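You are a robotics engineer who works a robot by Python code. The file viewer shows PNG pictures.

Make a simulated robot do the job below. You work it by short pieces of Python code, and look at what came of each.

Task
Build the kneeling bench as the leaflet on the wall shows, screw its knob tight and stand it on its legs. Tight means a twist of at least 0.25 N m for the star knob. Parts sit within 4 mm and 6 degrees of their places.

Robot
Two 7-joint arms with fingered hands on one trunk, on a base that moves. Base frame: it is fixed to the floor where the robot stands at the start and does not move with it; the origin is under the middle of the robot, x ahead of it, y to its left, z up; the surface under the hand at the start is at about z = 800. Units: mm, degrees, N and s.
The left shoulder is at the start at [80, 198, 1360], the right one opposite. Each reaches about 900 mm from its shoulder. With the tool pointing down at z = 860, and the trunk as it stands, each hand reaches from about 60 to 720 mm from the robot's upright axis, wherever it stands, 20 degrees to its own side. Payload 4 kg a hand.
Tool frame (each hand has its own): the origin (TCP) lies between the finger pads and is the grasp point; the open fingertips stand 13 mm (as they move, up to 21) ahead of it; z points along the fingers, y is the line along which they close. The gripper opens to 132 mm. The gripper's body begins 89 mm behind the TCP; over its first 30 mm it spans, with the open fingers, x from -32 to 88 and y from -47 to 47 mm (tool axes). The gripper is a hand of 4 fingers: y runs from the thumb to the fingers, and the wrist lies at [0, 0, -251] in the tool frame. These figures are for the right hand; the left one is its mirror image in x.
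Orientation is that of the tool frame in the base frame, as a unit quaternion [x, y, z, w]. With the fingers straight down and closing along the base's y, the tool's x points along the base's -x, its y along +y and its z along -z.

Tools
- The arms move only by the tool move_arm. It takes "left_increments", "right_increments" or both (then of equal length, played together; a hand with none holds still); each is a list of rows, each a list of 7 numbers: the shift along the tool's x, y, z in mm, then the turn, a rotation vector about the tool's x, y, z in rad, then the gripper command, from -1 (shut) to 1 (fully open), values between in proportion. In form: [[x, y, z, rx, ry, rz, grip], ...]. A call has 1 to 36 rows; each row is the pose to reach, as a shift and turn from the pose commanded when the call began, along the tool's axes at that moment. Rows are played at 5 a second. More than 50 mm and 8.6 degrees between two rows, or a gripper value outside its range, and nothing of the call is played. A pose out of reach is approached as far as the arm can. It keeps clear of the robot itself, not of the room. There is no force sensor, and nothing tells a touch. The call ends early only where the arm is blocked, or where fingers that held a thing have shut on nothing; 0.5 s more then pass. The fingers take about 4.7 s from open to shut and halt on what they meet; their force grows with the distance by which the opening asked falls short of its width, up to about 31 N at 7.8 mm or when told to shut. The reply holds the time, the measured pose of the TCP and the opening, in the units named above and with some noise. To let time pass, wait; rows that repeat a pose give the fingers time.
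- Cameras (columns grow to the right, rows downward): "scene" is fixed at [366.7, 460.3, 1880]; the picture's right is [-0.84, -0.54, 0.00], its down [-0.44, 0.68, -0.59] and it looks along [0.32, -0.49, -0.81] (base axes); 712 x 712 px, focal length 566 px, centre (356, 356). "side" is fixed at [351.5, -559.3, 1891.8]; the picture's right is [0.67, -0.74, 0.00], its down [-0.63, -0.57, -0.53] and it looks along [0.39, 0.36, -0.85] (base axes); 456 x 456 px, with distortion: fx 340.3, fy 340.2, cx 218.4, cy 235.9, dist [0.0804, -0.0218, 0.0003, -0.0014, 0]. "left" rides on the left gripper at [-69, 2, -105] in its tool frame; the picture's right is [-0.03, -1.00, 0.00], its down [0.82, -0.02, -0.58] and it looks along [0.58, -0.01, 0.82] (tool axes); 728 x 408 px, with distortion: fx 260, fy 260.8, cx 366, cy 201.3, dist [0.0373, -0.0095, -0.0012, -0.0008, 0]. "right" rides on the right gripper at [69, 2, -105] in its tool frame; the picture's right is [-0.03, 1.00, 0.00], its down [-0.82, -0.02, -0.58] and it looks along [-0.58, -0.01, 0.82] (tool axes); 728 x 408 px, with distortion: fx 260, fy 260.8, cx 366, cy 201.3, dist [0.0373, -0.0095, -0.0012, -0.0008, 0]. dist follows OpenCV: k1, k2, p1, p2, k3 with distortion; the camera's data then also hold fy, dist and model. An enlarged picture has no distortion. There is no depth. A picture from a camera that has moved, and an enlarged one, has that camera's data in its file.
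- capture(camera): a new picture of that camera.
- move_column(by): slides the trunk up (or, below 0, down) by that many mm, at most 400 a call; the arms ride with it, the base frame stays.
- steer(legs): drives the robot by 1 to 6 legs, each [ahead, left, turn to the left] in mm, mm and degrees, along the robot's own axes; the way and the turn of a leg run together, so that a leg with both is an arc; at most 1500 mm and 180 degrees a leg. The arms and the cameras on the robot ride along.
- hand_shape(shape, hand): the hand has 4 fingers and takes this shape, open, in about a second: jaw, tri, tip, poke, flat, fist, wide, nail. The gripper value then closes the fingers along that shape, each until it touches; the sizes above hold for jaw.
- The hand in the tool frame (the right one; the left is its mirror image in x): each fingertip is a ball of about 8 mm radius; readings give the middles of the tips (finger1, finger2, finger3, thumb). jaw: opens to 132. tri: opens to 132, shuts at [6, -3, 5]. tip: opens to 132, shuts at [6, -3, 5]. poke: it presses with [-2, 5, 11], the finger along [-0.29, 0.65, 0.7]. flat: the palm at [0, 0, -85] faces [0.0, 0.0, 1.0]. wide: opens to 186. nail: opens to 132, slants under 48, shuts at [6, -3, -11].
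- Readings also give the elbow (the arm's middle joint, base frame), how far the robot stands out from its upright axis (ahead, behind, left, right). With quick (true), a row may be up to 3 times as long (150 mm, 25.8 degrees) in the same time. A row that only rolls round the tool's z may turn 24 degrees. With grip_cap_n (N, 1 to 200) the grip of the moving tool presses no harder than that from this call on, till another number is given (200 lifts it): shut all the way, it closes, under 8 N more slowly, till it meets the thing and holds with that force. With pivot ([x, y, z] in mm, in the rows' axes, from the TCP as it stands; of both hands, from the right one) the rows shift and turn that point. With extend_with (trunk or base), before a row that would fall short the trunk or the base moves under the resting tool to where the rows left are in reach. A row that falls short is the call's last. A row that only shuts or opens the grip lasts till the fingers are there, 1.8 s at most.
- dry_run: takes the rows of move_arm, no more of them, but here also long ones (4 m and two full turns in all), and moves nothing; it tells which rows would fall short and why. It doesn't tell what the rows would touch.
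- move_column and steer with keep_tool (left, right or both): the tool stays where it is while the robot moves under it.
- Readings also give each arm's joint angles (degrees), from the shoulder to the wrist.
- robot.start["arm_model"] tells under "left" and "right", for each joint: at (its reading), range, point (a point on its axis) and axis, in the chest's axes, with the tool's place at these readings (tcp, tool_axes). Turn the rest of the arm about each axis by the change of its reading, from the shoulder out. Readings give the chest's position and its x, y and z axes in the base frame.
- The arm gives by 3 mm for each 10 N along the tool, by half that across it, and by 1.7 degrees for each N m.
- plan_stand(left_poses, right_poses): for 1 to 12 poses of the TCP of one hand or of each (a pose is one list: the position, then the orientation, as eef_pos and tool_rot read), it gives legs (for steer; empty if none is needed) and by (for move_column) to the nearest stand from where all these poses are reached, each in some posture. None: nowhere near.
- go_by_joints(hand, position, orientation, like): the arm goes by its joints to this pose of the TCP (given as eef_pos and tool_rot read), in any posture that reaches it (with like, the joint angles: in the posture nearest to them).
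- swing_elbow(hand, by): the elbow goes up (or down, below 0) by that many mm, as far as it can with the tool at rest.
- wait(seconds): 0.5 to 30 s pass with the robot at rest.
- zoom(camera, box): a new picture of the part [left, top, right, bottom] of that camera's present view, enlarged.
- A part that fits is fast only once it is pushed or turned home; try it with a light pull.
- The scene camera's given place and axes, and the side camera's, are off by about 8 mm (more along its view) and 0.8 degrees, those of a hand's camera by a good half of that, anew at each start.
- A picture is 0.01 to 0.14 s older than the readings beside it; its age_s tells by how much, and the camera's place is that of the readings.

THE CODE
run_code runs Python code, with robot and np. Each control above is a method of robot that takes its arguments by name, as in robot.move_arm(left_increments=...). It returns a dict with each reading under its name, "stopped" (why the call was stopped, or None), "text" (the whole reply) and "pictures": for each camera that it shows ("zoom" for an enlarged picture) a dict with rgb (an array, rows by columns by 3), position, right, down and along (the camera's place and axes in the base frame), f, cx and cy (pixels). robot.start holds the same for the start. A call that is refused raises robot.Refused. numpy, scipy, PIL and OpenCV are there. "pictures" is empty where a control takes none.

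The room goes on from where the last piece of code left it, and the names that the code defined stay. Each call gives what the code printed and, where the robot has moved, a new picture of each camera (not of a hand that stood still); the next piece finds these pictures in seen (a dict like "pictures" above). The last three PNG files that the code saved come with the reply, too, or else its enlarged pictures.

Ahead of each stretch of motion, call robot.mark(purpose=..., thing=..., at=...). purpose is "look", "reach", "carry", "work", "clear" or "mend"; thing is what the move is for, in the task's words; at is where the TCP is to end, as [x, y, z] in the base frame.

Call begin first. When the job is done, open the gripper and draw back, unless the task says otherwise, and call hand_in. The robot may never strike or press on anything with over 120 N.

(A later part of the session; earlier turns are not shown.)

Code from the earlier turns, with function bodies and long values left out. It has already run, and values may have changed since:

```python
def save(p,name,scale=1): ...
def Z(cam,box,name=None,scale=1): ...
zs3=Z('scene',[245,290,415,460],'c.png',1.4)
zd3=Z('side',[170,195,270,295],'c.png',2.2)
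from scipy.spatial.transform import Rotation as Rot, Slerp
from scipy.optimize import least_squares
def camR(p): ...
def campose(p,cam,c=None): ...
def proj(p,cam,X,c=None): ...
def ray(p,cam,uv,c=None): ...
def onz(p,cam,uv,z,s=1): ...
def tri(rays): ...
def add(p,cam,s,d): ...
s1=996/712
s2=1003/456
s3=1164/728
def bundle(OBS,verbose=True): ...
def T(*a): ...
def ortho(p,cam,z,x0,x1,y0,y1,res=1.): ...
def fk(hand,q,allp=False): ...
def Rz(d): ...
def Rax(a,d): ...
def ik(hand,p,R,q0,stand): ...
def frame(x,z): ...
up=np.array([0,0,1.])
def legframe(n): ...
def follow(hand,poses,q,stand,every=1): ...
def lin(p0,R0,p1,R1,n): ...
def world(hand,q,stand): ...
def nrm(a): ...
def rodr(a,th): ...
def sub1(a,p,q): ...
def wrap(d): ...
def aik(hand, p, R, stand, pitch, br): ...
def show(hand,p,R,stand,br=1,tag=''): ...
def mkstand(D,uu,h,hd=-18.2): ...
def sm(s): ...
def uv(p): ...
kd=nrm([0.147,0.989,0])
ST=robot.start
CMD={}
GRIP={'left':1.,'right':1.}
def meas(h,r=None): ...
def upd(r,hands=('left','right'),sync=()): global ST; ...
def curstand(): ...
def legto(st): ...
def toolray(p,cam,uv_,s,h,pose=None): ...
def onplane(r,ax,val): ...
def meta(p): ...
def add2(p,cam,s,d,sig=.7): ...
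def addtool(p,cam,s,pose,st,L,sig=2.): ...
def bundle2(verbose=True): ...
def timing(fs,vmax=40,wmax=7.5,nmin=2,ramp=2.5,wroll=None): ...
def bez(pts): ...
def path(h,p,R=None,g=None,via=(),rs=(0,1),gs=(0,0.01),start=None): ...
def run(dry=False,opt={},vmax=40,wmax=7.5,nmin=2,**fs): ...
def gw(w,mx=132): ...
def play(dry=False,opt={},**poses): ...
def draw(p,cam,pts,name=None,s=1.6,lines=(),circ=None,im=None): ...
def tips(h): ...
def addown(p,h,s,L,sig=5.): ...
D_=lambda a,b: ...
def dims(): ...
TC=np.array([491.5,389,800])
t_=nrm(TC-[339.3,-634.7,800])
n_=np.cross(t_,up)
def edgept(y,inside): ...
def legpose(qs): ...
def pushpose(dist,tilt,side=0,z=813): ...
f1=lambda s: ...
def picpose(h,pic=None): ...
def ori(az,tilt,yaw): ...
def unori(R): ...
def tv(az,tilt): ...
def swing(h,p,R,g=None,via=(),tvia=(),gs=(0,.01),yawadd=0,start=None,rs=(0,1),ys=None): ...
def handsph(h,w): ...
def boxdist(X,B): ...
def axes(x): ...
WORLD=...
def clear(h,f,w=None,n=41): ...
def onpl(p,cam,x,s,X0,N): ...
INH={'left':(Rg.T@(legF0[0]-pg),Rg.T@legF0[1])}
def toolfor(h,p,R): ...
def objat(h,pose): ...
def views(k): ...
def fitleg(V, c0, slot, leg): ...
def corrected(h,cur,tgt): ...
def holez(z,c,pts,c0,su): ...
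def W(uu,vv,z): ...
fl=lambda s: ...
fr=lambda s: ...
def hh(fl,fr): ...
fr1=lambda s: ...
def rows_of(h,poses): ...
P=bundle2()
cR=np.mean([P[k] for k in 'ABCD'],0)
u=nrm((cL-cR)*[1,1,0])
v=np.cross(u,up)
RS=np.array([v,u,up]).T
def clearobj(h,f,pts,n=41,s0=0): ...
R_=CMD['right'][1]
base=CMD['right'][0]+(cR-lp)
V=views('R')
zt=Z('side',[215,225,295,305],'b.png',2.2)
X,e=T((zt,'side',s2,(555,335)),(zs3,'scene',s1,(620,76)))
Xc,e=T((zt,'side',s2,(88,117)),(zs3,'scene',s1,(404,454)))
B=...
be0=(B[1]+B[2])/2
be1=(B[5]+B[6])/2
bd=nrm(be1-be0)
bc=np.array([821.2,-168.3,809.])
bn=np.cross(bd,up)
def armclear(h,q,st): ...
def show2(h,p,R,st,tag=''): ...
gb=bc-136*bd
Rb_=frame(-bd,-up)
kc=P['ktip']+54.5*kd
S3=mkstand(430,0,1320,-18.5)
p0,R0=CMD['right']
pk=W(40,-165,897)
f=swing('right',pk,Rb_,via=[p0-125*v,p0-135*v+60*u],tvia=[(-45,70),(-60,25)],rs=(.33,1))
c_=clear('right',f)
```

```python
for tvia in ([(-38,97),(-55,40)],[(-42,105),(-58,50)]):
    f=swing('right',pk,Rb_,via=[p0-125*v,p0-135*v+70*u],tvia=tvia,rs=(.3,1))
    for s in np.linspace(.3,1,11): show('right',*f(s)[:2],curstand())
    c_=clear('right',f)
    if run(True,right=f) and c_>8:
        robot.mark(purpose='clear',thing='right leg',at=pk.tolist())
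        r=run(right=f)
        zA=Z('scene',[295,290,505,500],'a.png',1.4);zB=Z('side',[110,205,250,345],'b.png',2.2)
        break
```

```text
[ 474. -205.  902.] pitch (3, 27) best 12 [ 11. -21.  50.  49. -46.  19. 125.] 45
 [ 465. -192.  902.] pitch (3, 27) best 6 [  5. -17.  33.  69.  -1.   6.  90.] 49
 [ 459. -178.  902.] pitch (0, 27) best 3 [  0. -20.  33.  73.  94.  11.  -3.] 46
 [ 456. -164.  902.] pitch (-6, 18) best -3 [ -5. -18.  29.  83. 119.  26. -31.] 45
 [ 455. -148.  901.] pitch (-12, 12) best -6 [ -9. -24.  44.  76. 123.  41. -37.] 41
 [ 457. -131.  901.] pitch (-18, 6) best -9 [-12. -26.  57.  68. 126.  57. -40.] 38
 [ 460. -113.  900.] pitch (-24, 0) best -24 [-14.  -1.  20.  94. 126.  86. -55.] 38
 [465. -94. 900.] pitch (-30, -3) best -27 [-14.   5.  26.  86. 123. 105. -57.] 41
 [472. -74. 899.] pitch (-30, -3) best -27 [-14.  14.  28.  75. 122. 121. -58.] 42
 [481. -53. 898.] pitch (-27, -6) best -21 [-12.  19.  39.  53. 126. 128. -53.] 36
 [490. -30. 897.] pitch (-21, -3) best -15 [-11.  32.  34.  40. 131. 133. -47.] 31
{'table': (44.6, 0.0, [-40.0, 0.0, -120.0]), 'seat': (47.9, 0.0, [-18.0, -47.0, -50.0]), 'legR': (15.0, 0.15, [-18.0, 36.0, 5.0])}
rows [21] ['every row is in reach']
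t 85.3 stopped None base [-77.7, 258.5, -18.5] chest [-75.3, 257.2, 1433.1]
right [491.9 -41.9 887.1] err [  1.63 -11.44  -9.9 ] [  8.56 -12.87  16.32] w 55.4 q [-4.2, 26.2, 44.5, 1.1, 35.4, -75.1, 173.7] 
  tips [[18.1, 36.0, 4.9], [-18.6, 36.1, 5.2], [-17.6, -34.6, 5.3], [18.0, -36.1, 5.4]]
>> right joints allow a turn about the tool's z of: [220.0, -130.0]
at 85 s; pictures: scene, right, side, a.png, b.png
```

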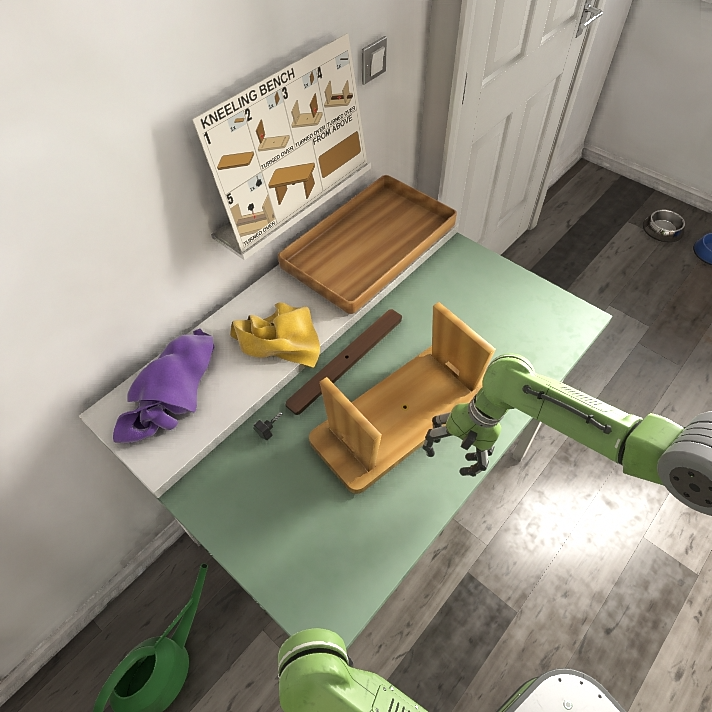

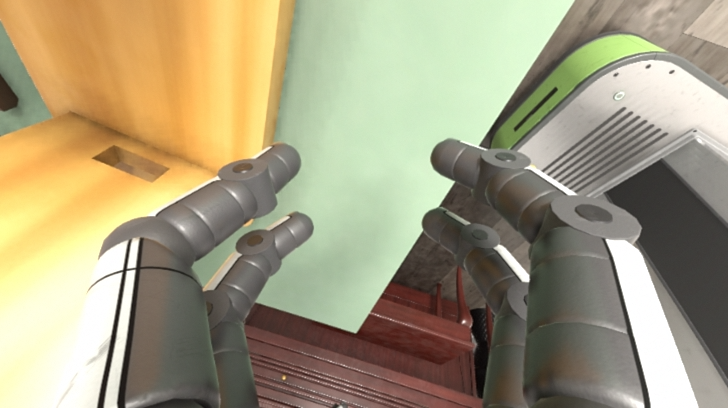

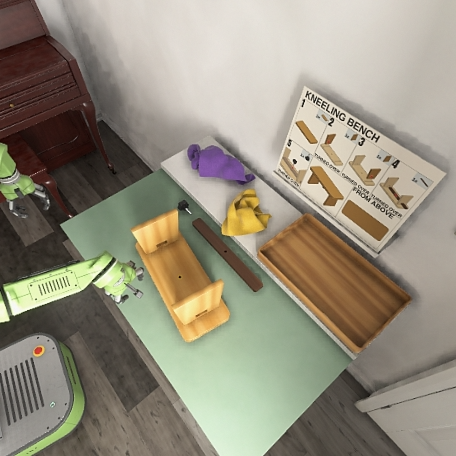

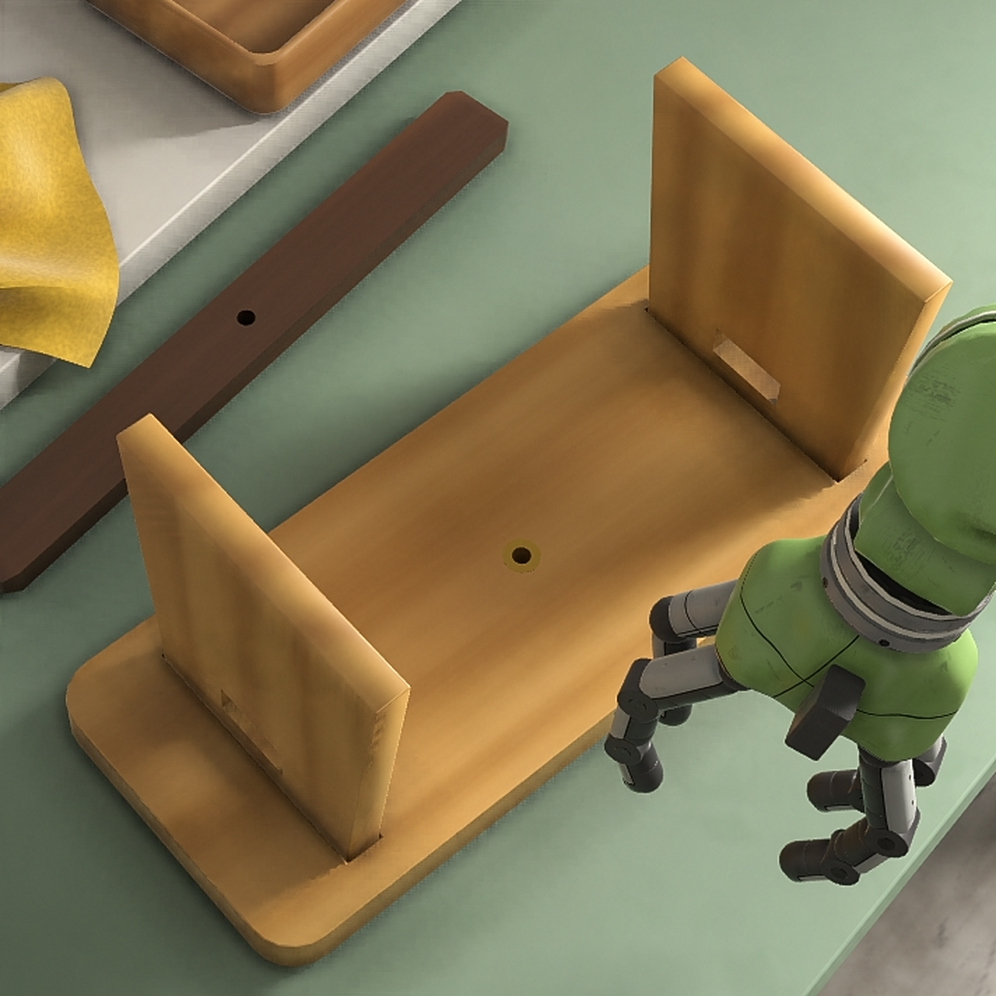

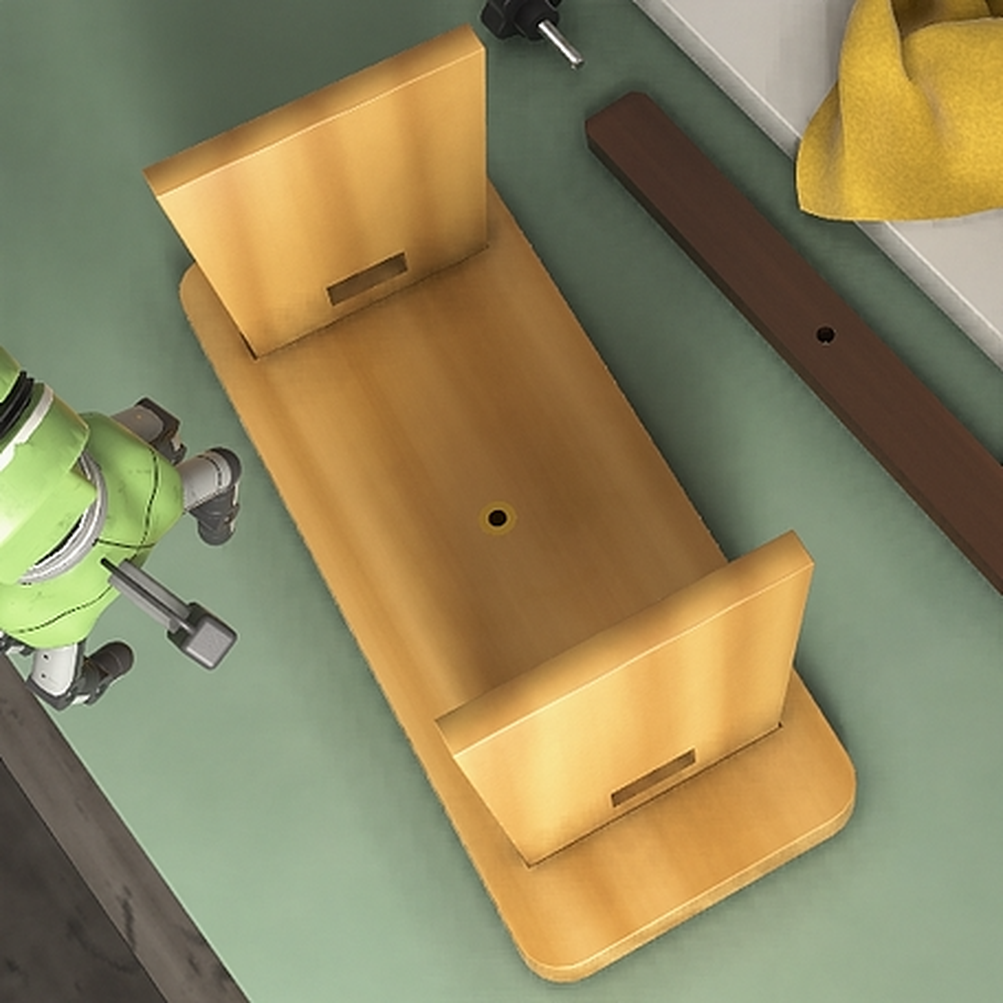

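```python
print(r['text'])
def cmdpose(h):
    rr=robot.dry_run(**{h+'_increments':[[0,0,0,0,0,0,float(GRIP[h])]]});X=np.array(rr[h+' fingertips at the last pose, as now bent (base frame)']);Tt=np.array(ST[h+'_fingertips'])
    print(rr['text'].split('\n')[0]);R=Rot.align_vectors(X-X.mean(0),Tt-Tt.mean(0))[0].as_matrix();return X.mean(0)-R@Tt.mean(0),R
for h in ('right','left'):
    p,R=cmdpose(h);pp,Rp=picpose(h);print(h,p,CMD[h][0],np.degrees(Rot.from_matrix(R@CMD[h][1].T).as_rotvec()),'now',pp,np.degrees(Rot.from_matrix(Rp@CMD[h][1].T).as_rotvec()))
st=curstand()
for h_ in (1433,1320):
    st[3]=h_;show('right',pk,Rb_,st,-1)
for p,R in ((gb,Rb_),(W(-495,0,851),frame(-u,-up)),(W(-221,0,851),frame(-u,-up)),(W(0,0,882),frame(-v,-up)),(W(-150,0,930),frame(-v,-up)),(W(-150,0,930),frame(v,-up)),(W(-150,40,890),frame(up,v))): show('right',p,R,S3,-1)
```

```text
clock: 85.3
left_eef_pos: [459.9, 420.9, 913.6]
left_tool_rot: [-0.588, 0.808, -0.004, 0.0]
left_gripper_width: 47.8
left_shape: wide
left_fingertips: [[-17.8, 32.5, 5.1], [17.8, 32.5, 4.6], [16.9, -31.9, 4.7], [-18.2, -32.0, 5.1]]
left_joint angles: [19.3, -10.1, 42.2, 68.8, 136.4, 125.1, -62.3]
left_elbow: [151.1, 422.0, 1142.3]
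right_eef_pos: [491.9, -41.9, 887.1]
right_tool_rot: [0.744, -0.654, 0.016, -0.133]
right_gripper_width: 55.4
right_shape: jaw
right_fingertips: [[18.1, 36.0, 4.9], [-18.6, 36.1, 5.2], [-17.6, -34.6, 5.3], [18.0, -36.1, 5.4]]
right_joint angles: [-4.2, 26.2, 44.5, 1.1, 35.4, -75.1, 173.7]
right_elbow: [167.0, -16.6, 1259.9]
right joints allow a turn about the tool's z of: [220.0, -130.0]
trunk travel left (down, up): [-695.0, 145.0]
robot x, y, heading: [-77.7, 258.5, -18.5]
stands out: [706.0, 275.0, 424.0, 275.0]
chest position: [-75.3, 257.2, 1433.1]
chest axes: [[0.9471, -0.3209, -0.0029], [0.3209, 0.9471, -0.0005], [0.0029, -0.0005, 1.0]]
every row is in reach
right [488.82 -29.84 898.2 ] [490.27 -30.46 897.  ] [ 0.13 -0.27  0.13] now [492.87 -41.71 887.27] [  8.67 -12.93  16.26]
every row is in reach
left [462.14 421.3  915.87] [463.28 421.32 915.  ] [ 0.68 -0.26  0.01] now [460.32 420.97 914.74] [-0.37 -0.27  0.19]
 [490. -30. 897.] pitch (6, 18) best 6 [ -11.   44.   -0.   40.   31. -101. -147.] 25
 [490. -30. 897.] pitch (-15, 0) best -12 [ -11.   33.   25.   44.   46. -128. -133.] 36
 [ 800. -303.  815.] pitch (3, 15) best 3 [  -8.   44.    5.   38.   33. -105. -148.] 24
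 [ 481. -590.  851.] pitch (-21, -15) best -21 [  40.   20.    5.   85.   57. -144. -163.] 9
 [ 566. -330.  851.] pitch (-27, -3) best -15 [   3.  -28.   65.   69.   49. -133. -135.] 30
 [ 635. -120.  882.] pitch (-27, -6) best -18 [ -30.  -16.   64.   60.   53. -138.   -8.] 26
 [ 588. -262.  930.] pitch (-27, -18) best -24 [  -8.  -31.   79.   66.   63. -151.  -19.] 13
 [ 588. -262.  930.] pitch (-27, -18) best -24 [  -8.  -31.   79.   66.   63. -151.  161.] 11
 [ 626. -275.  890.] pitch (18, 33) best 18 [ -19.  -38.   18.   93. -124.  -30. -127.] 28
at 85 s; pictures: scene, side
```

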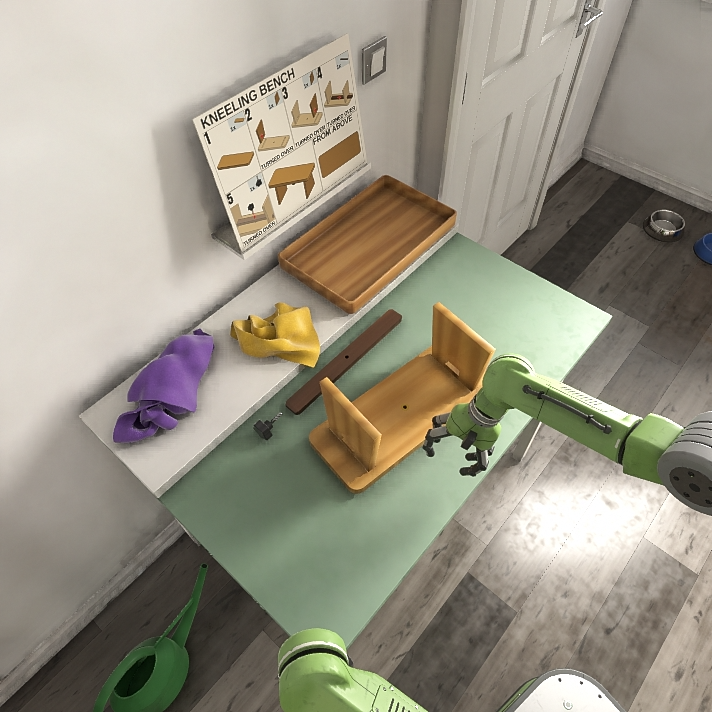

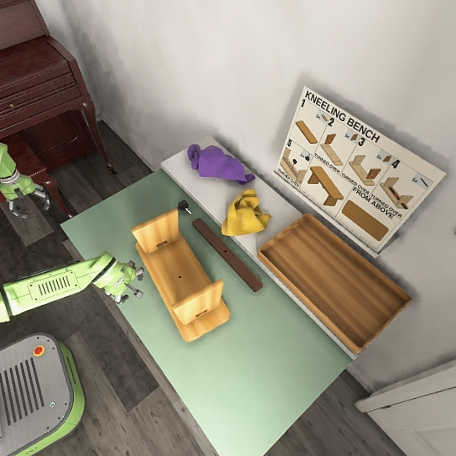

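```python
for a_ in (-60,-120,-150,-200,-300,60,150):
    n=int(abs(a_)/20);rr=robot.dry_run(right_increments=[[0,0,0,0,0,float(np.radians(a_*(i+1)/n)),float(GRIP['right'])] for i in range(n)]);print(a_,rr['text'].split('\n')[0])
```

```text
-60 every row is in reach
-120 every row is in reach
-150 right hand would fall short: row 7 (row 7: joint 4, 7 at its end (1 is at the shoulder); short by 1.0 mm and 12.0 degrees; another posture of the arm reaches the last pose; with extend_with the robot looks for a place from which the rows are in reach)
-200 right hand would fall short: row 8, 9, 10 (row 8: joint 4, 7 at its end (1 is at the shoulder); short by 2.0 mm and 22.0 degrees; another posture of the arm reaches the last pose; with extend_with the robot looks for a place from which the rows are in reach)
-300 right hand would fall short: row 8, 9, 10, 11, 12, 13, 14, 15 (row 8: joint 4, 7 at its end (1 is at the shoulder); short by 2.0 mm and 22.0 degrees; another posture of the arm reaches the last pose; with extend_with the robot looks for a place from which the rows are in reach)
60 every row is in reach
150 every row is in reach
at 85 s; pictures: scene, side
```

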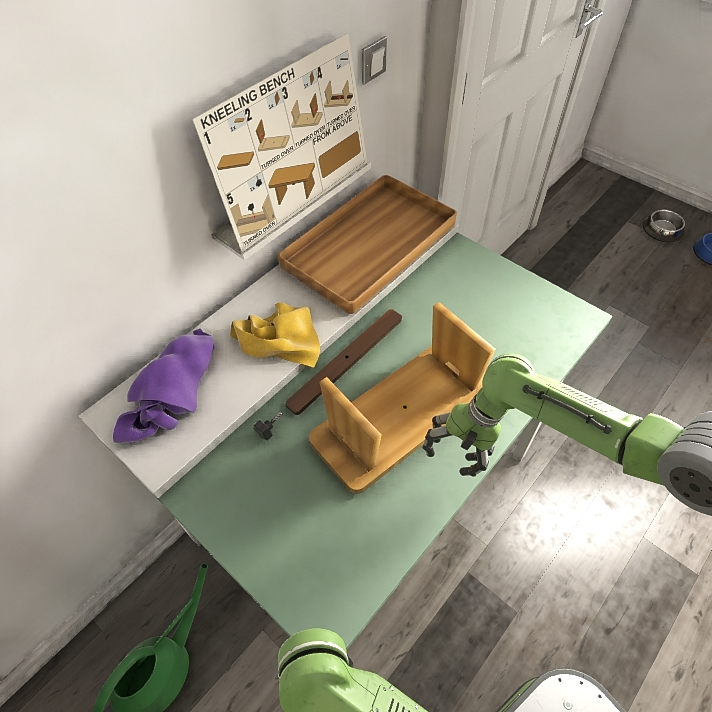

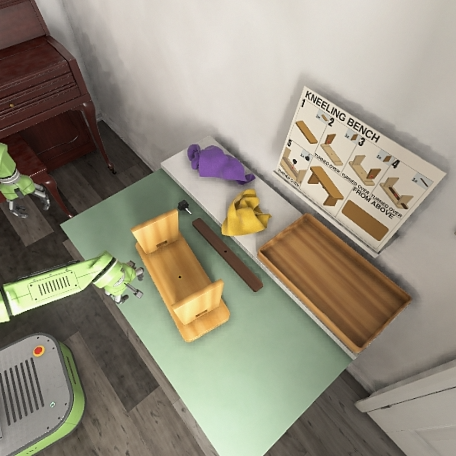

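```python
robot.mark(purpose='mend',thing='right wrist posture',at=(pk+35*up).tolist())
r=robot.move_column(by=35)
for h in CMD: CMD[h]=(CMD[h][0]+35*up,CMD[h][1])
upd(r);print([l for l in r['text'].split('\n') if 'allow' in l or 'travel' in l])
for h in ('right','left'):
    p,R=cmdpose(h);pp,Rp=picpose(h);print(h,p,CMD[h][0],np.degrees(Rot.from_matrix(R@CMD[h][1].T).as_rotvec()),'now',pp,np.degrees(Rot.from_matrix(Rp@CMD[h][1].T).as_rotvec()))
for a_ in (-200,60):
    n=int(abs(a_)/20);rr=robot.dry_run(right_increments=[[0,0,0,0,0,float(np.radians(a_*(i+1)/n)),float(GRIP['right'])] for i in range(n)]);print(a_,rr['text'].split('\n')[0])
```

```text
t 86.6 stopped None base [-77.7, 258.5, -18.5] chest [-75.6, 257.3, 1433.1]
left [459.7 421.  914. ] err [ -3.58  -0.32 -36.  ] [-0.4  -0.43  0.23] w 47.8 q [19.3, -10.1, 42.3, 68.9, 136.4, 125.2, -62.4] 
  tips [[-17.8, 32.5, 5.1], [17.8, 32.5, 4.6], [16.9, -31.9, 4.7], [-18.2, -32.0, 5.1]]
right [491.5 -41.8 887.4] err [  1.23 -11.34 -44.6 ] [  8.56 -12.87  16.32] w 55.4 q [-4.2, 26.1, 44.6, 1.1, 35.4, -75.1, 173.7] 
  tips [[18.1, 36.0, 4.9], [-18.6, 36.1, 5.2], [-17.6, -34.6, 5.3], [18.0, -36.1, 5.4]]
['trunk travel left (down, up): [-842.0, -2.0]']
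every row is in reach
right [491.54 -42.52 887.06] [490.27 -30.46 932.  ] [  9.76 -13.36  16.68] now [492.47 -41.63 887.55] [  8.65 -12.94  16.27]
every row is in reach
left [460.87 420.37 914.63] [463.28 421.32 950.  ] [-0.21 -0.44  0.29] now [460.07 421.06 915.14] [-0.38 -0.29  0.19]
-200 every row is in reach
60 right hand would fall short: row 1, 2, 3 (row 1: joint 4, 7 at its end (1 is at the shoulder); short by 0.0 mm and 20.0 degrees; another posture of the arm reaches the last pose; with extend_with the robot looks for a place from which the rows are in reach)
at 87 s; pictures: scene, side
```

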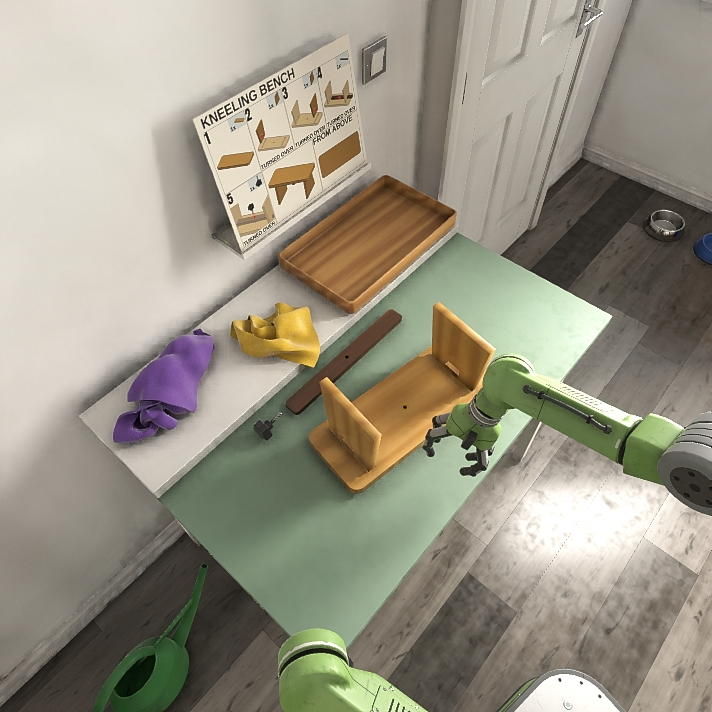

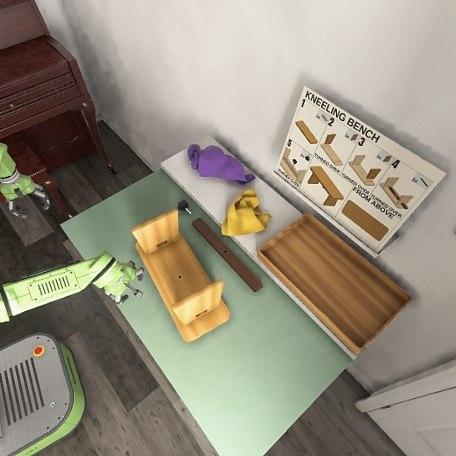

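```python
CMD['right']=meas('right');CMD['left']=meas('left');p0,R0=CMD['right'];g=GRIP['right']
S3=mkstand(430,-40,1315,-18.5)
k=np.arange(14)+.5;w=np.cumsum(np.minimum(1,np.minimum(k,14.6-k)/1.5));w/=w[-1];print(np.diff(np.r_[0,w])*295)
PR=[(p0,R0@Rz(-295*s),g) for s in w]
pk=W(55,-165,915)
f=path('right',pk,Rb_,start=PR[-1][:2])
PR+=[f(s) for s in timing([f],ramp=1.5)]
for s in (0,.5,1): show('right',*f(s)[:2],curstand(),-1)
clear('right',lambda s:PR[int(s*(len(PR)-1))])
if play(True,right=PR):
    r=play(right=PR)
    if np.linalg.norm(meas('right')[0]-pk)<6:
        r=upd(robot.move_column(by=1315-ST['chest position'][2],keep_tool='both'));print([l for l in r['text'].split('\n') if 'allow' in l or 'travel' in l])
```

```text
[ 7.53 22.58 22.58 22.58 22.58 22.58 22.58 22.58 22.58 22.58 22.58 22.58 22.58 16.56]
 [492. -42. 887.] pitch (3, 18) best 3 [  -4.   30.    9.   47.   41.  -94. -110.] 35
 [493. -29. 901.] pitch (3, 15) best 3 [  -8.   37.    6.   44.   38. -101. -127.] 32
 [495. -16. 915.] pitch (3, 15) best 3 [ -12.   42.    3.   41.   33. -105. -144.] 28
{}
rows [23] ['every row is in reach']
t 92.4 stopped None base [-77.7, 258.5, -18.5] chest [-75.6, 257.4, 1429.3]
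right [494.8 -15.7 915. ] err [-0.13  0.5   0.  ] [ 0.07 -0.09 -0.03] w 55.4 q [-12.5, 38.7, 14.1, 33.0, 32.4, -103.4, -144.8] 
  tips [[18.1, 36.0, 4.9], [-18.6, 36.1, 5.2], [-17.6, -34.6, 5.3], [18.0, -36.1, 5.4]]
>> right joints allow a turn about the tool's z of: [320.0, -20.0]
t 95.9 stopped None base [-77.7, 258.5, -18.5] chest [-75.5, 257.4, 1345.2]
left [461.2 422.  916.3] err [1.5 1.  2.3] [ 0.03  0.16 -0.  ] w 47.8 q [19.4, -13.5, 56.2, 69.9, 121.2, 146.8, -77.6] 
  tips [[-17.8, 32.5, 5.1], [17.8, 32.5, 4.6], [16.9, -31.9, 4.7], [-18.2, -32.0, 5.1]]
right [494.8 -16.4 913.6] err [-0.13 -0.2  -1.4 ] [ 0.07 -0.09 -0.03] w 55.4 q [-12.5, 37.1, 15.2, 49.6, 45.3, -127.2, -131.8] 
  tips [[18.1, 36.0, 4.9], [-18.6, 36.1, 5.2], [-17.6, -34.6, 5.3], [18.0, -36.1, 5.4]]
['trunk travel left (down, up): [-756.0, 84.0]']
at 96 s; pictures: scene, right, side
```

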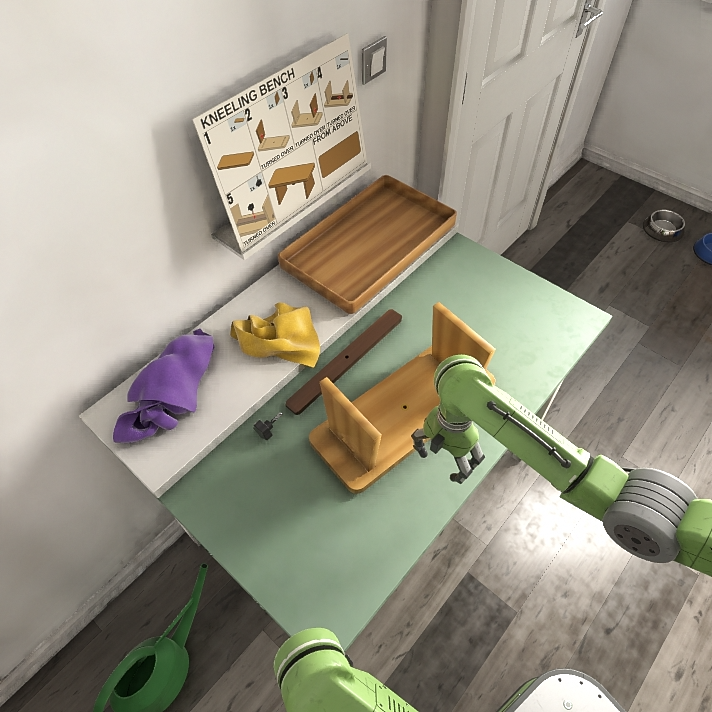

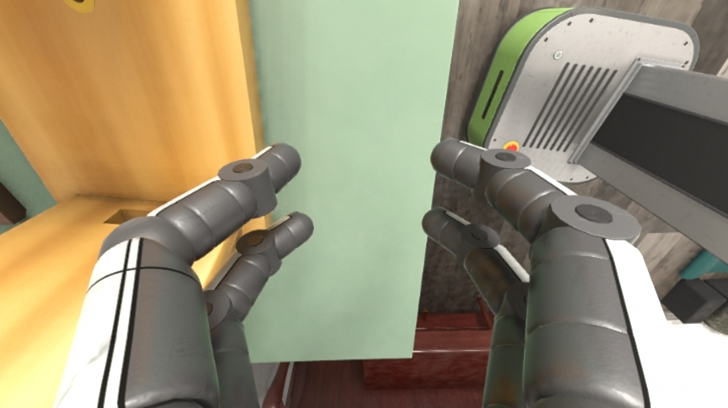

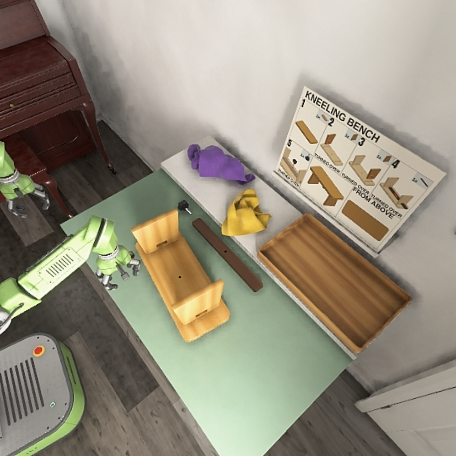

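```python
print([l for l in r['text'].split('\n') if not l.startswith(('left_','right_'))])
S3=mkstand(428,-12,1315,-18.5);lg=legto(S3);lg[2]=0.;print(lg)
dlt=np.array([S3[0]-ST['chest position'][0],S3[1]-ST['chest position'][1],0])
c1=clear('right',lambda s:(CMD['right'][0]+dlt*s,CMD['right'][1],GRIP['right']));c2=clear('left',lambda s:(CMD['left'][0]+dlt*s,CMD['left'][1],GRIP['left']))
for h in CMD: print(armclear(h,ST[h+'_joint angles'],S3[:3]+[1345]))
if min(c1,c2)>25:
    robot.mark(purpose='reach',thing='bar',at=gb.tolist())
    r=upd(robot.steer(legs=[lg]),sync=('left','right'));SID=3
    r=upd(robot.move_column(by=-35),sync=('left','right'))
    print(uv(ST['chest position']),uv(CMD['right'][0]),uv(CMD['left'][0]))
    za=Z('right',[150,30,578,270],'a.png',1.6);zb=Z('left',[150,130,650,408],'b.png',1.6)
```

```text
['clock: 95.9', 'right hand out of reach, approached as far as the arm can: row 1', 'trunk travel left (down, up): [-756.0, 84.0]', 'robot x, y, heading: [-77.7, 258.5, -18.5]', 'stands out: [706.0, 275.0, 424.0, 278.0]', 'chest position: [-75.5, 257.4, 1345.2]', 'chest axes: [[0.9471, -0.3209, -0.0027], [0.3209, 0.9471, -0.0007], [0.0028, -0.0002, 1.0]]']
[365.24840532983166, -147.32241557626878, 0.0]
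{'legR': (33.7, 0.85, [18.0, 47.0, -50.0]), 'tray': (48.5, 1.0, [-18.0, -36.0, 5.0])}
{}
({'legL': 108, 'legR': 350, 'table': 223}, 1083)
({'legL': 255, 'legR': 82, 'table': 265}, 1137)
t 98.6 stopped None base [225.2, 1.5, -18.3] chest [229.5, -4.0, 1346.2]
left [761.8 167.  915.1] err [0. 0. 0.] [0. 0. 0.] w 47.8 q [19.4, -13.9, 56.5, 70.2, 121.1, 146.9, -77.8] 
  tips [[-17.8, 32.5, 5.1], [17.8, 32.5, 4.6], [16.9, -31.9, 4.7], [-18.2, -32.0, 5.1]]
right [ 802.2 -269.9  911.6] err [0. 0. 0.] [0. 0. 0.] w 55.4 q [-12.5, 36.6, 15.6, 50.0, 45.6, -127.7, -131.5] 
  tips [[18.1, 36.0, 4.9], [-18.6, 36.1, 5.2], [-17.6, -34.6, 5.3], [18.0, -36.1, 5.4]]
t 99.7 stopped None base [224.7, 1.9, -18.3] chest [225.4, -0.9, 1312.9]
left [760.7 169.7 881.6] err [0. 0. 0.] [0. 0. 0.] w 47.8 q [19.4, -13.5, 56.1, 70.2, 121.1, 147.0, -77.7] 
  tips [[-17.8, 32.5, 5.1], [17.8, 32.5, 4.6], [16.9, -31.9, 4.7], [-18.2, -32.0, 5.1]]
right [ 798.9 -269.2  878.7] err [0. 0. 0.] [0. 0. 0.] w 55.4 q [-12.5, 37.2, 14.8, 49.9, 45.3, -127.1, -131.9] 
  tips [[18.1, 36.0, 4.9], [-18.6, 36.1, 5.2], [-17.6, -34.6, 5.3], [18.0, -36.1, 5.4]]
[ -14. -426.] [-91. 203.] [314.  30.]
at 100 s; pictures: scene, right, left, side, a.png, b.png
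```

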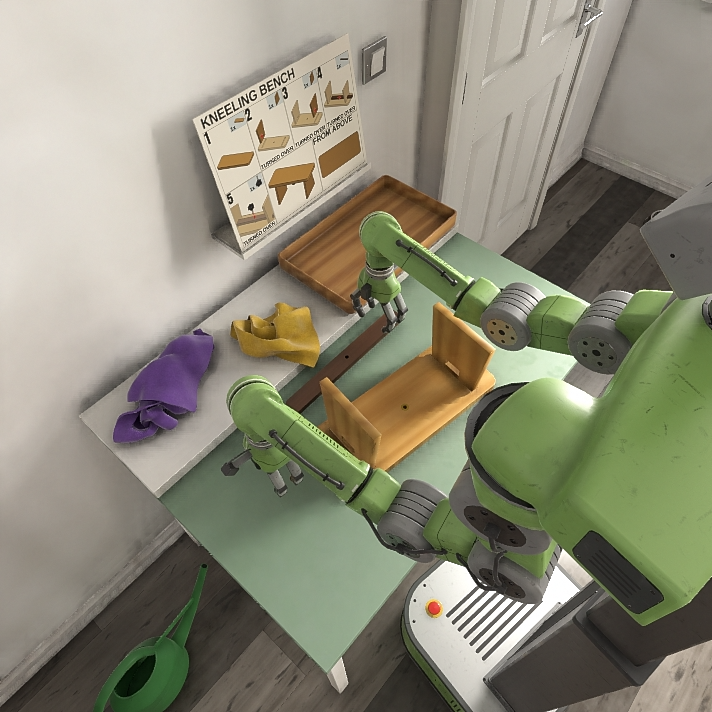

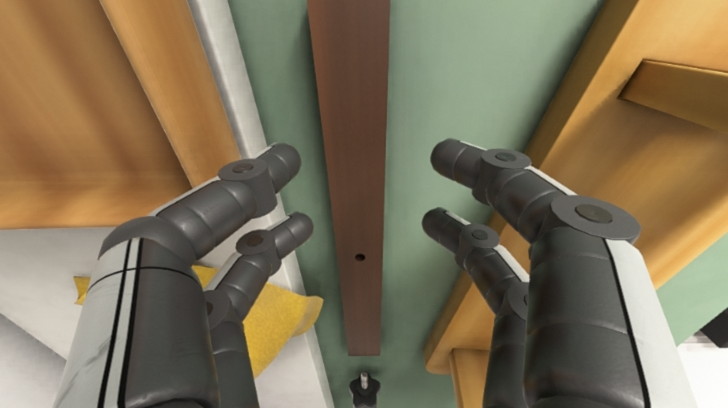

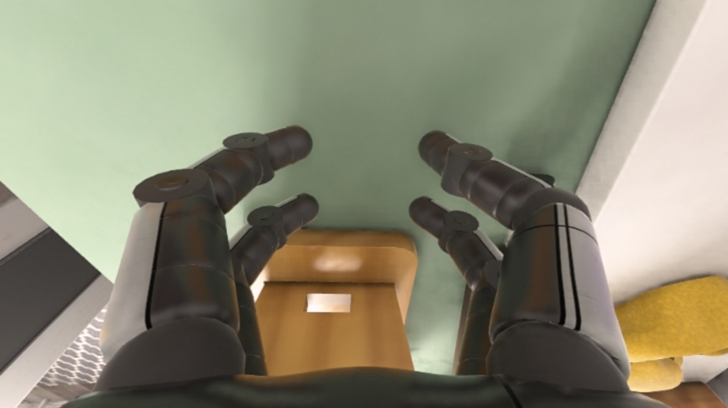

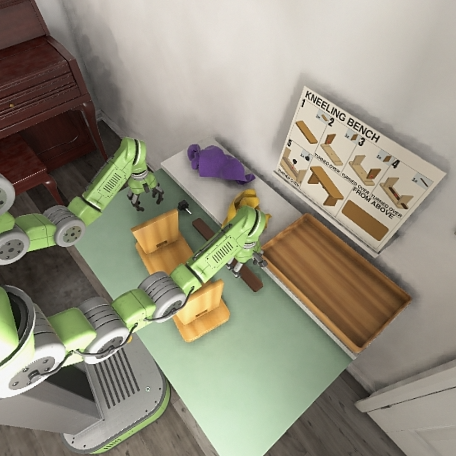

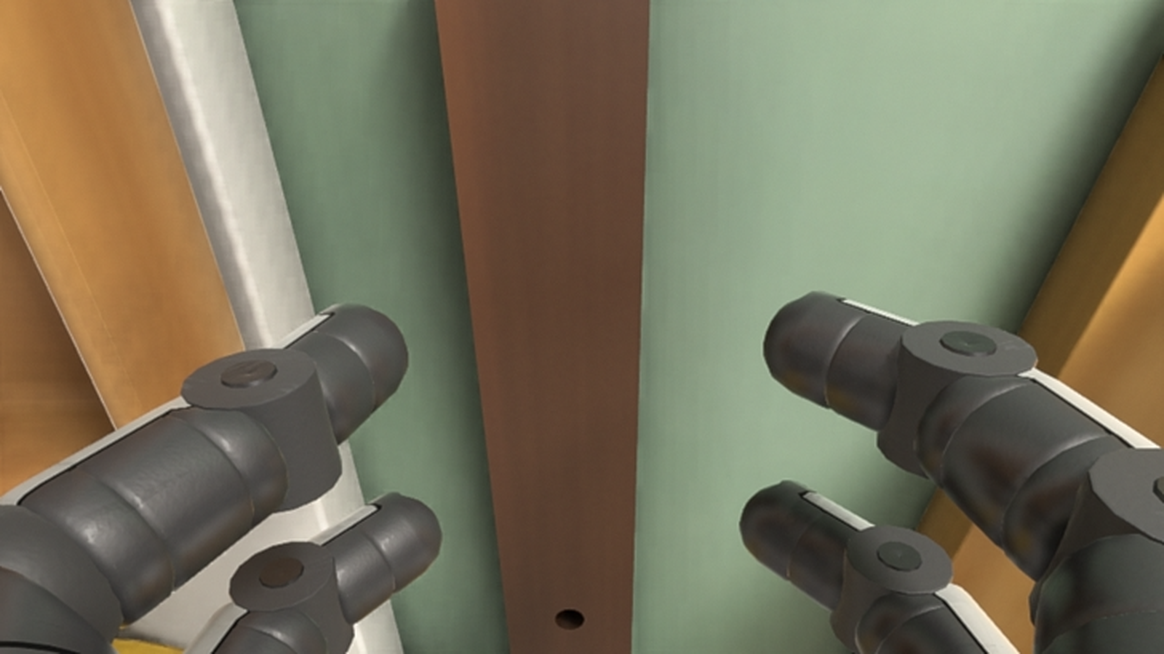

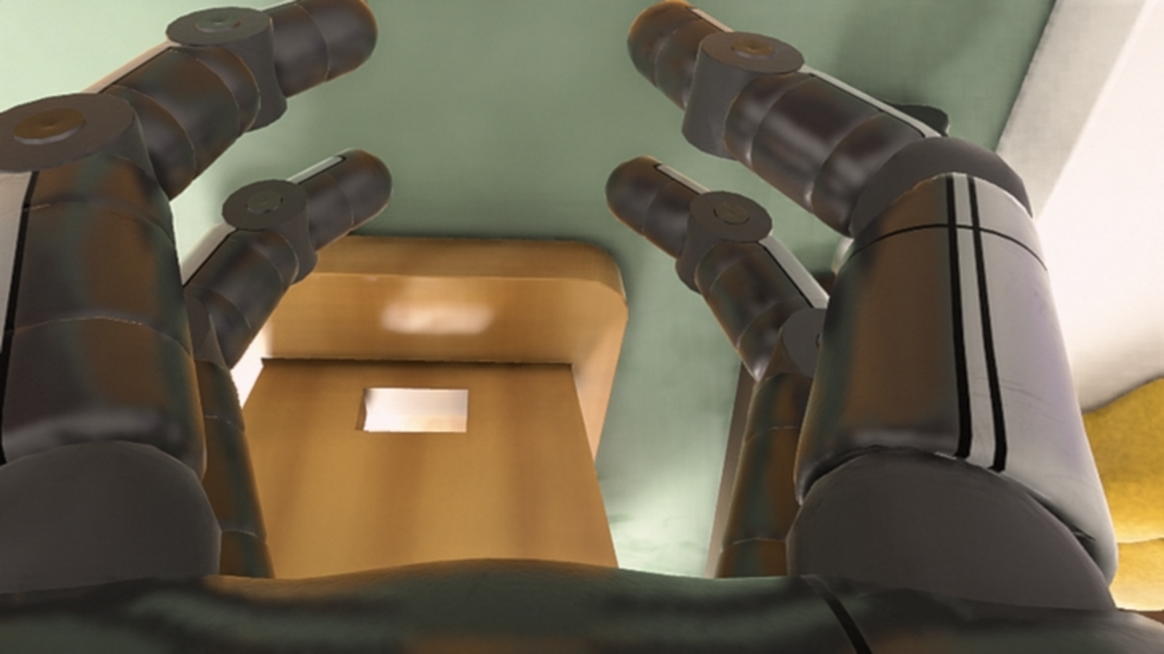

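```python
E=np.array([onz(za,'right',x,817.3,s3) for x in ((434,0),(650,0),(510,653),(632,653),(569.5,619))]);print(E,np.linalg.norm(E[0]-E[1]),np.linalg.norm(E[2]-E[3]),nrm(E[2]+E[3]-E[0]-E[1]),(E-bc)@bn)
print('tray',(onz(za,'right',(135,0),822,s3)-TC)@n_,(onz(za,'right',(0,95),869,s3)-TC)@n_)
nut,e=T((zA,'scene',s1,(521,555)),(zB,'side',s2,(497.5,518.5)));print('nut',nut,e,P['nut'])
sA=[onz(zA,'scene',x,823,s1) for x in ((161,655),(347,863),(384,837),(644,309),(838,483))];sB=[onz(zB,'side',x,823,s2) for x in ((256,361),(490,246),(783,725),(530,868))]
mod=np.array([(65.5,160),(-65.5,160),(-65.5,139.3),(65.5,-139.3),(-65.5,-139.3),(-65.5,139.3),(65.5,139.3),(65.5,-160),(-65.5,-160)]);X=np.array(sA+sB)[:,:2]
s=least_squares(lambda x:((mod@Rz(x[2])[:2,:2].T+x[:2])-X).ravel(),[634,-119,-18]);print(s.x,np.abs(s.fun).max())
C=np.array([(s.x[0]+nut[0])/2,(s.x[1]+nut[1])/2,823]);RS=Rz(s.x[2]);v,u=RS[:,0],RS[:,1];cL=C+149.6*u;cR=C-149.6*u
WORLD['seat']=(C-11*up,RS,np.array([86,208,11.]));WORLD['legR']=(cR+75.5*up,RS,np.array([81.5,9,84.5]));WORLD['legL']=(cL+75.5*up,RS,np.array([81.5,9,84.5]))
holez(zB,'side',[(325,288),(405,251),(408,270),(330,307)],cL,-1);holez(zB,'side',[(611,794),(695,747),(696,762),(613,809)],cR,-1);holez(zb,'left',[(363,387),(468,390),(467,433),(356,431)],cL,1)
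holez(V['scene'],'scene',[(411,390),(546,510),(537,556),(402,435)],cR,1)
fg=path('right',np.r_[gb[:2],815.5],Rb_,via=[np.r_[gb[:2],865]]);clear('right',fg)
```

```text
[[ 815.65 -334.3   817.3 ]
 [ 775.81 -327.23  817.3 ]
 [ 844.47 -153.77  817.3 ]
 [ 804.47 -146.5   817.3 ]
 [ 821.92 -166.21  817.3 ]] 40.45606503268398 40.649798202301014 [0.16 0.99 0.  ] [ 20.65 -19.8   20.69 -19.95   0.38]
tray 480.3862482060028 478.1617506560897
nut [ 636.51 -120.19  823.41] [0.3208338517588051, 0.3208338517586781] [ 634.91 -119.5   823.1 ]
[ 636.6  -120.44  -17.58] 0.9851814309865858
hole v,u,z [[-21.4, -8.8, 31.4], [22.4, -8.8, 30.4], [21.5, -8.8, 12.7], [-21.8, -8.8, 13.0]]
hole v,u,z [[-21.5, -8.8, 30.3], [20.9, -8.8, 30.6], [20.8, -8.8, 11.5], [-21.8, -8.8, 10.7]]
hole v,u,z [[-20.7, 8.8, 10.6], [22.2, 8.8, 11.1], [22.6, 8.8, 30.1], [-19.9, 8.8, 30.0]]
hole v,u,z [[20.1, 8.8, 32.0], [-22.4, 8.8, 31.8], [-22.8, 8.8, 13.9], [20.3, 8.8, 14.1]]
{'table': (2.0, 1.0, [-18.0, -36.0, 5.0]), 'shelf': (12.7, 1.0, [-18.0, -42.0, -18.0]), 'tray': (6.6, 0.95, [-18.0, -47.0, -50.0])}
at 100 s; pictures: none, as the robot has not moved
```

```python
gb=bc+0.3*bn-134*bd;gb[2]=815.5
fg=path('right',gb,Rb_,via=[np.r_[gb[:2],868]])
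r=play(right=[fg(s) for s in timing([fg],20)]+[(gb,Rb_,-1)])
pg,Rg=picpose('right');pg=(pg+meas('right')[0])/2
INH['right']=(Rg.T@(bc+bd+0.3*bn-pg),Rg.T@np.array([bn,bd,up]).T);print(INH['right'])
BAR=np.array([(x,y,z) for x in(-20.3,20.3) for z in(-8.3,8.3) for y in np.linspace(-184,184,47)])
BZ=844.9
ph,Rh=toolfor('right',W(-159-8-184,0,BZ+1),RS);p0=CMD['right'][0];print(uv(p0),uv(ph))
f=path('right',ph,Rh,via=[p0+[-12,0,75],W(-400,190,858),W(-540,190,855),W(-505,60,853)],rs=(.1,.8))
clear('right',f);clearobj('right',f,BAR,s0=.03)
for s in np.linspace(0,1,9): show('right',*f(s)[:2],curstand(),-1,str(uv(f(s)[0])))
run(True,right=f)
za=Z('right',[240,230,490,370],'a.png',1.6)
```

```text
t 103.8 stopped None base [222.0, -1.8, -18.2] chest [225.1, -1.9, 1311.4]
right [ 801.5 -302.   816.4] err [ 1.1  -1.32  0.9 ] [ 0.1   0.24 -0.03] w 35.0 q [-9.2, 43.2, 4.8, 42.6, 35.7, -110.3, -144.2] 
  tips [[18.2, 24.0, 5.8], [-17.9, 24.6, 4.2], [-17.6, -23.7, 3.8], [19.0, -24.4, 4.2]]
>> right joints allow a turn about the tool's z of: [320.0, -20.0]
(array([-136.93,    1.01,    8.23]), array([[ 0., -1., -0.],
       [-1., -0.,  0.],
       [-0.,  0., -1.]]))
[-122.  211.] [-488.    1.]
{'table': (2.0, 0.0, [-18.0, -8.0, 5.0]), 'shelf': (30.2, 0.0, [-18.0, -30.0, -34.0]), 'tray': (13.8, 0.0, [-18.0, -39.0, -50.0])}
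load {'table': (8.7, 0.03), 'shelf': (42.5, 0.03), 'seat': (14.4, 0.93), 'legL': (55.4, 0.13), 'legR': (8.1, 0.68), 'tray': (48.4, 0.03)}
[-122.  211.] [ 800. -301.  816.] pitch (0, 12) best 0 [  -9.   43.    4.   42.   35. -109. -144.] 28
[-159.  204.] [ 783. -334.  848.] pitch (-9, 6) best -9 [  -6.   40.    4.   55.   43. -123. -140.] 30
[-240.  196.] [ 751. -408.  860.] pitch (-12, 3) best -12 [   3.   35.   11.   56.   46. -128. -144.] 28
[-331.  185.] [ 713. -492.  862.] pitch (-12, 3) best -12 [  12.   36.   11.   56.   46. -128. -152.] 20
[-411.  166.] [ 670. -563.  860.] pitch (-12, 3) best -12 [  21.   42.   -2.   61.   46. -128. -159.] 13
[-468.  136.] [ 625. -607.  857.] pitch (-12, -6) best -12 [  27.   40.    2.   61.   46. -128. -164.] 8
[-495.   94.] [ 577. -621.  855.] pitch (-15, -9) best -15 [  32.   34.    5.   67.   49. -133. -164.] 8
[-498.   45.] [ 530. -609.  854.] pitch (-18, -12) best -18 [  35.   19.   20.   69.   53. -138. -163.] 9
[-488.    1.] [ 490. -586.  854.] pitch (-24, -15) best -24 [  38.   19.    6.   90.   63. -151. -155.] 13
rows [16] ['every row is in reach']
at 104 s; pictures: scene, right, side, a.png
```

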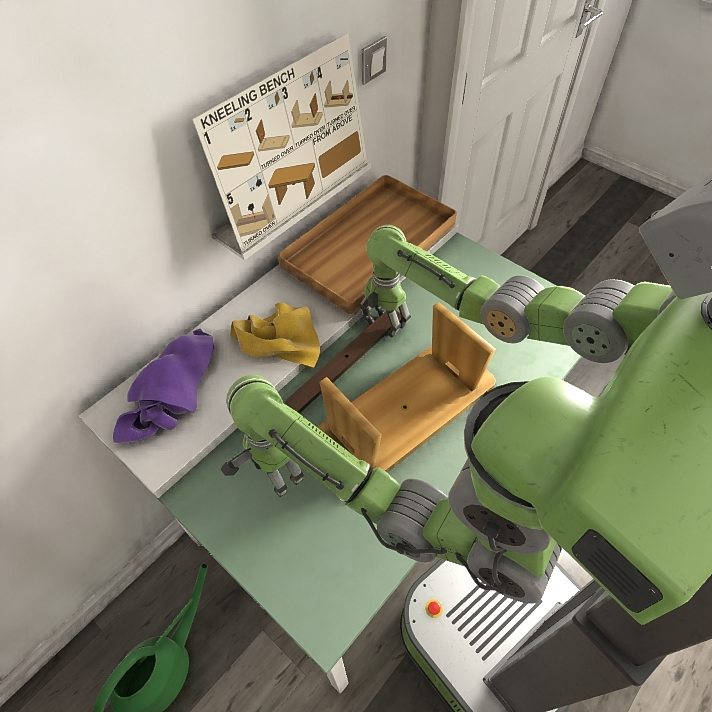

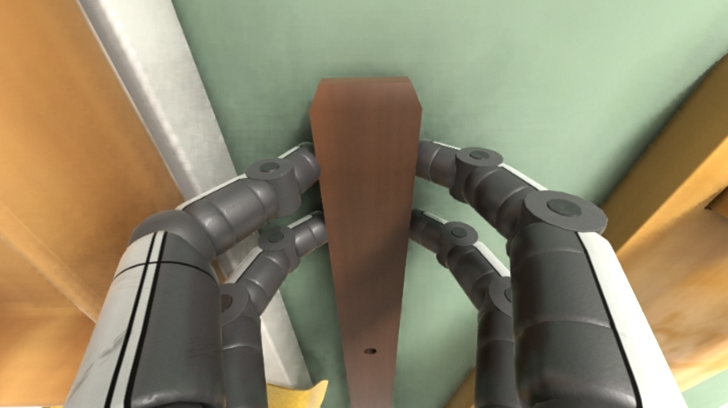

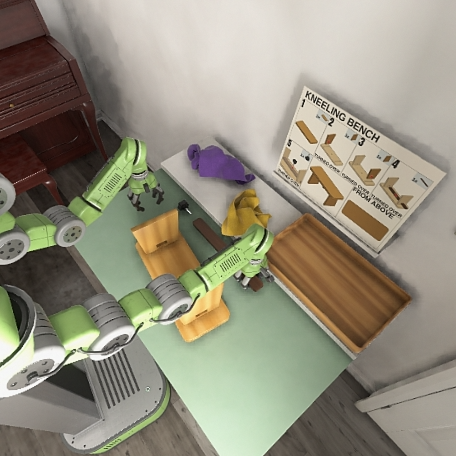

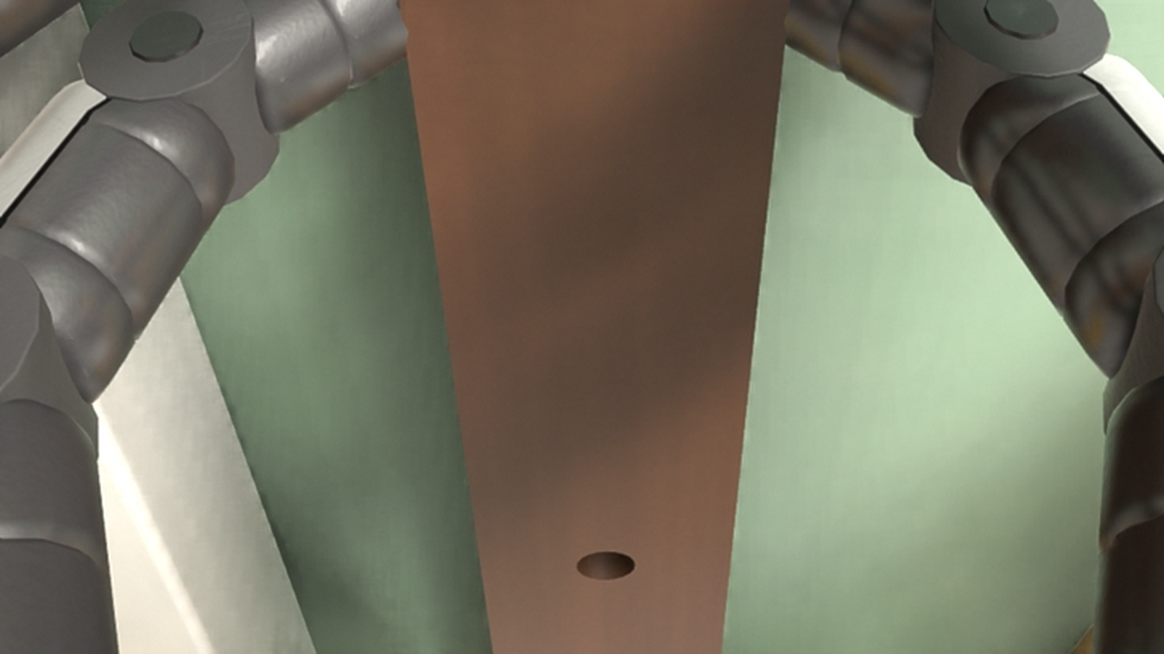

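```python
robot.mark(purpose='carry',thing='bar',at=ph.tolist())
pm=W(-215,195,858)
f=path('right',pm,Rz(-4)@Rb_,via=[p0+[-8,0,45]],rs=(.3,1))
clear('right',f);clearobj('right',f,BAR,s0=.1)
r=run(right=f,vmax=25)
za=Z('right',[240,230,490,370],'a.png',1.6)
print(proj(za,'right',objat('right',picpose('right'))[0]+8.3*up)*s3)
```

```text
{'table': (2.0, 0.0, [-18.0, -8.0, 5.0]), 'shelf': (30.2, 0.0, [-18.0, -30.0, -34.0]), 'tray': (13.8, 0.0, [-18.0, -39.0, -50.0])}
load {'table': (6.9, 0.1), 'shelf': (42.1, 0.1), 'seat': (51.5, 0.3), 'legL': (58.9, 0.3), 'legR': (86.0, 1.0), 'tray': (48.1, 0.1)}
t 105.8 stopped None base [222.1, -1.8, -18.2] chest [225.0, -2.4, 1311.5]
right [ 757.8 -385.5  859. ] err [ 0.29 -1.33  1.  ] [0.   0.   0.07] w 35.2 q [0.2, 32.6, 16.1, 52.9, 45.1, -126.8, -140.4] 
  tips [[18.2, 24.0, 5.8], [-17.9, 24.6, 4.2], [-17.6, -23.7, 3.8], [19.0, -24.4, 4.2]]
>> right joints allow a turn about the tool's z of: [320.0, -30.0]
[[615.4  556.72]]
at 106 s; pictures: scene, right, side, a.png
```

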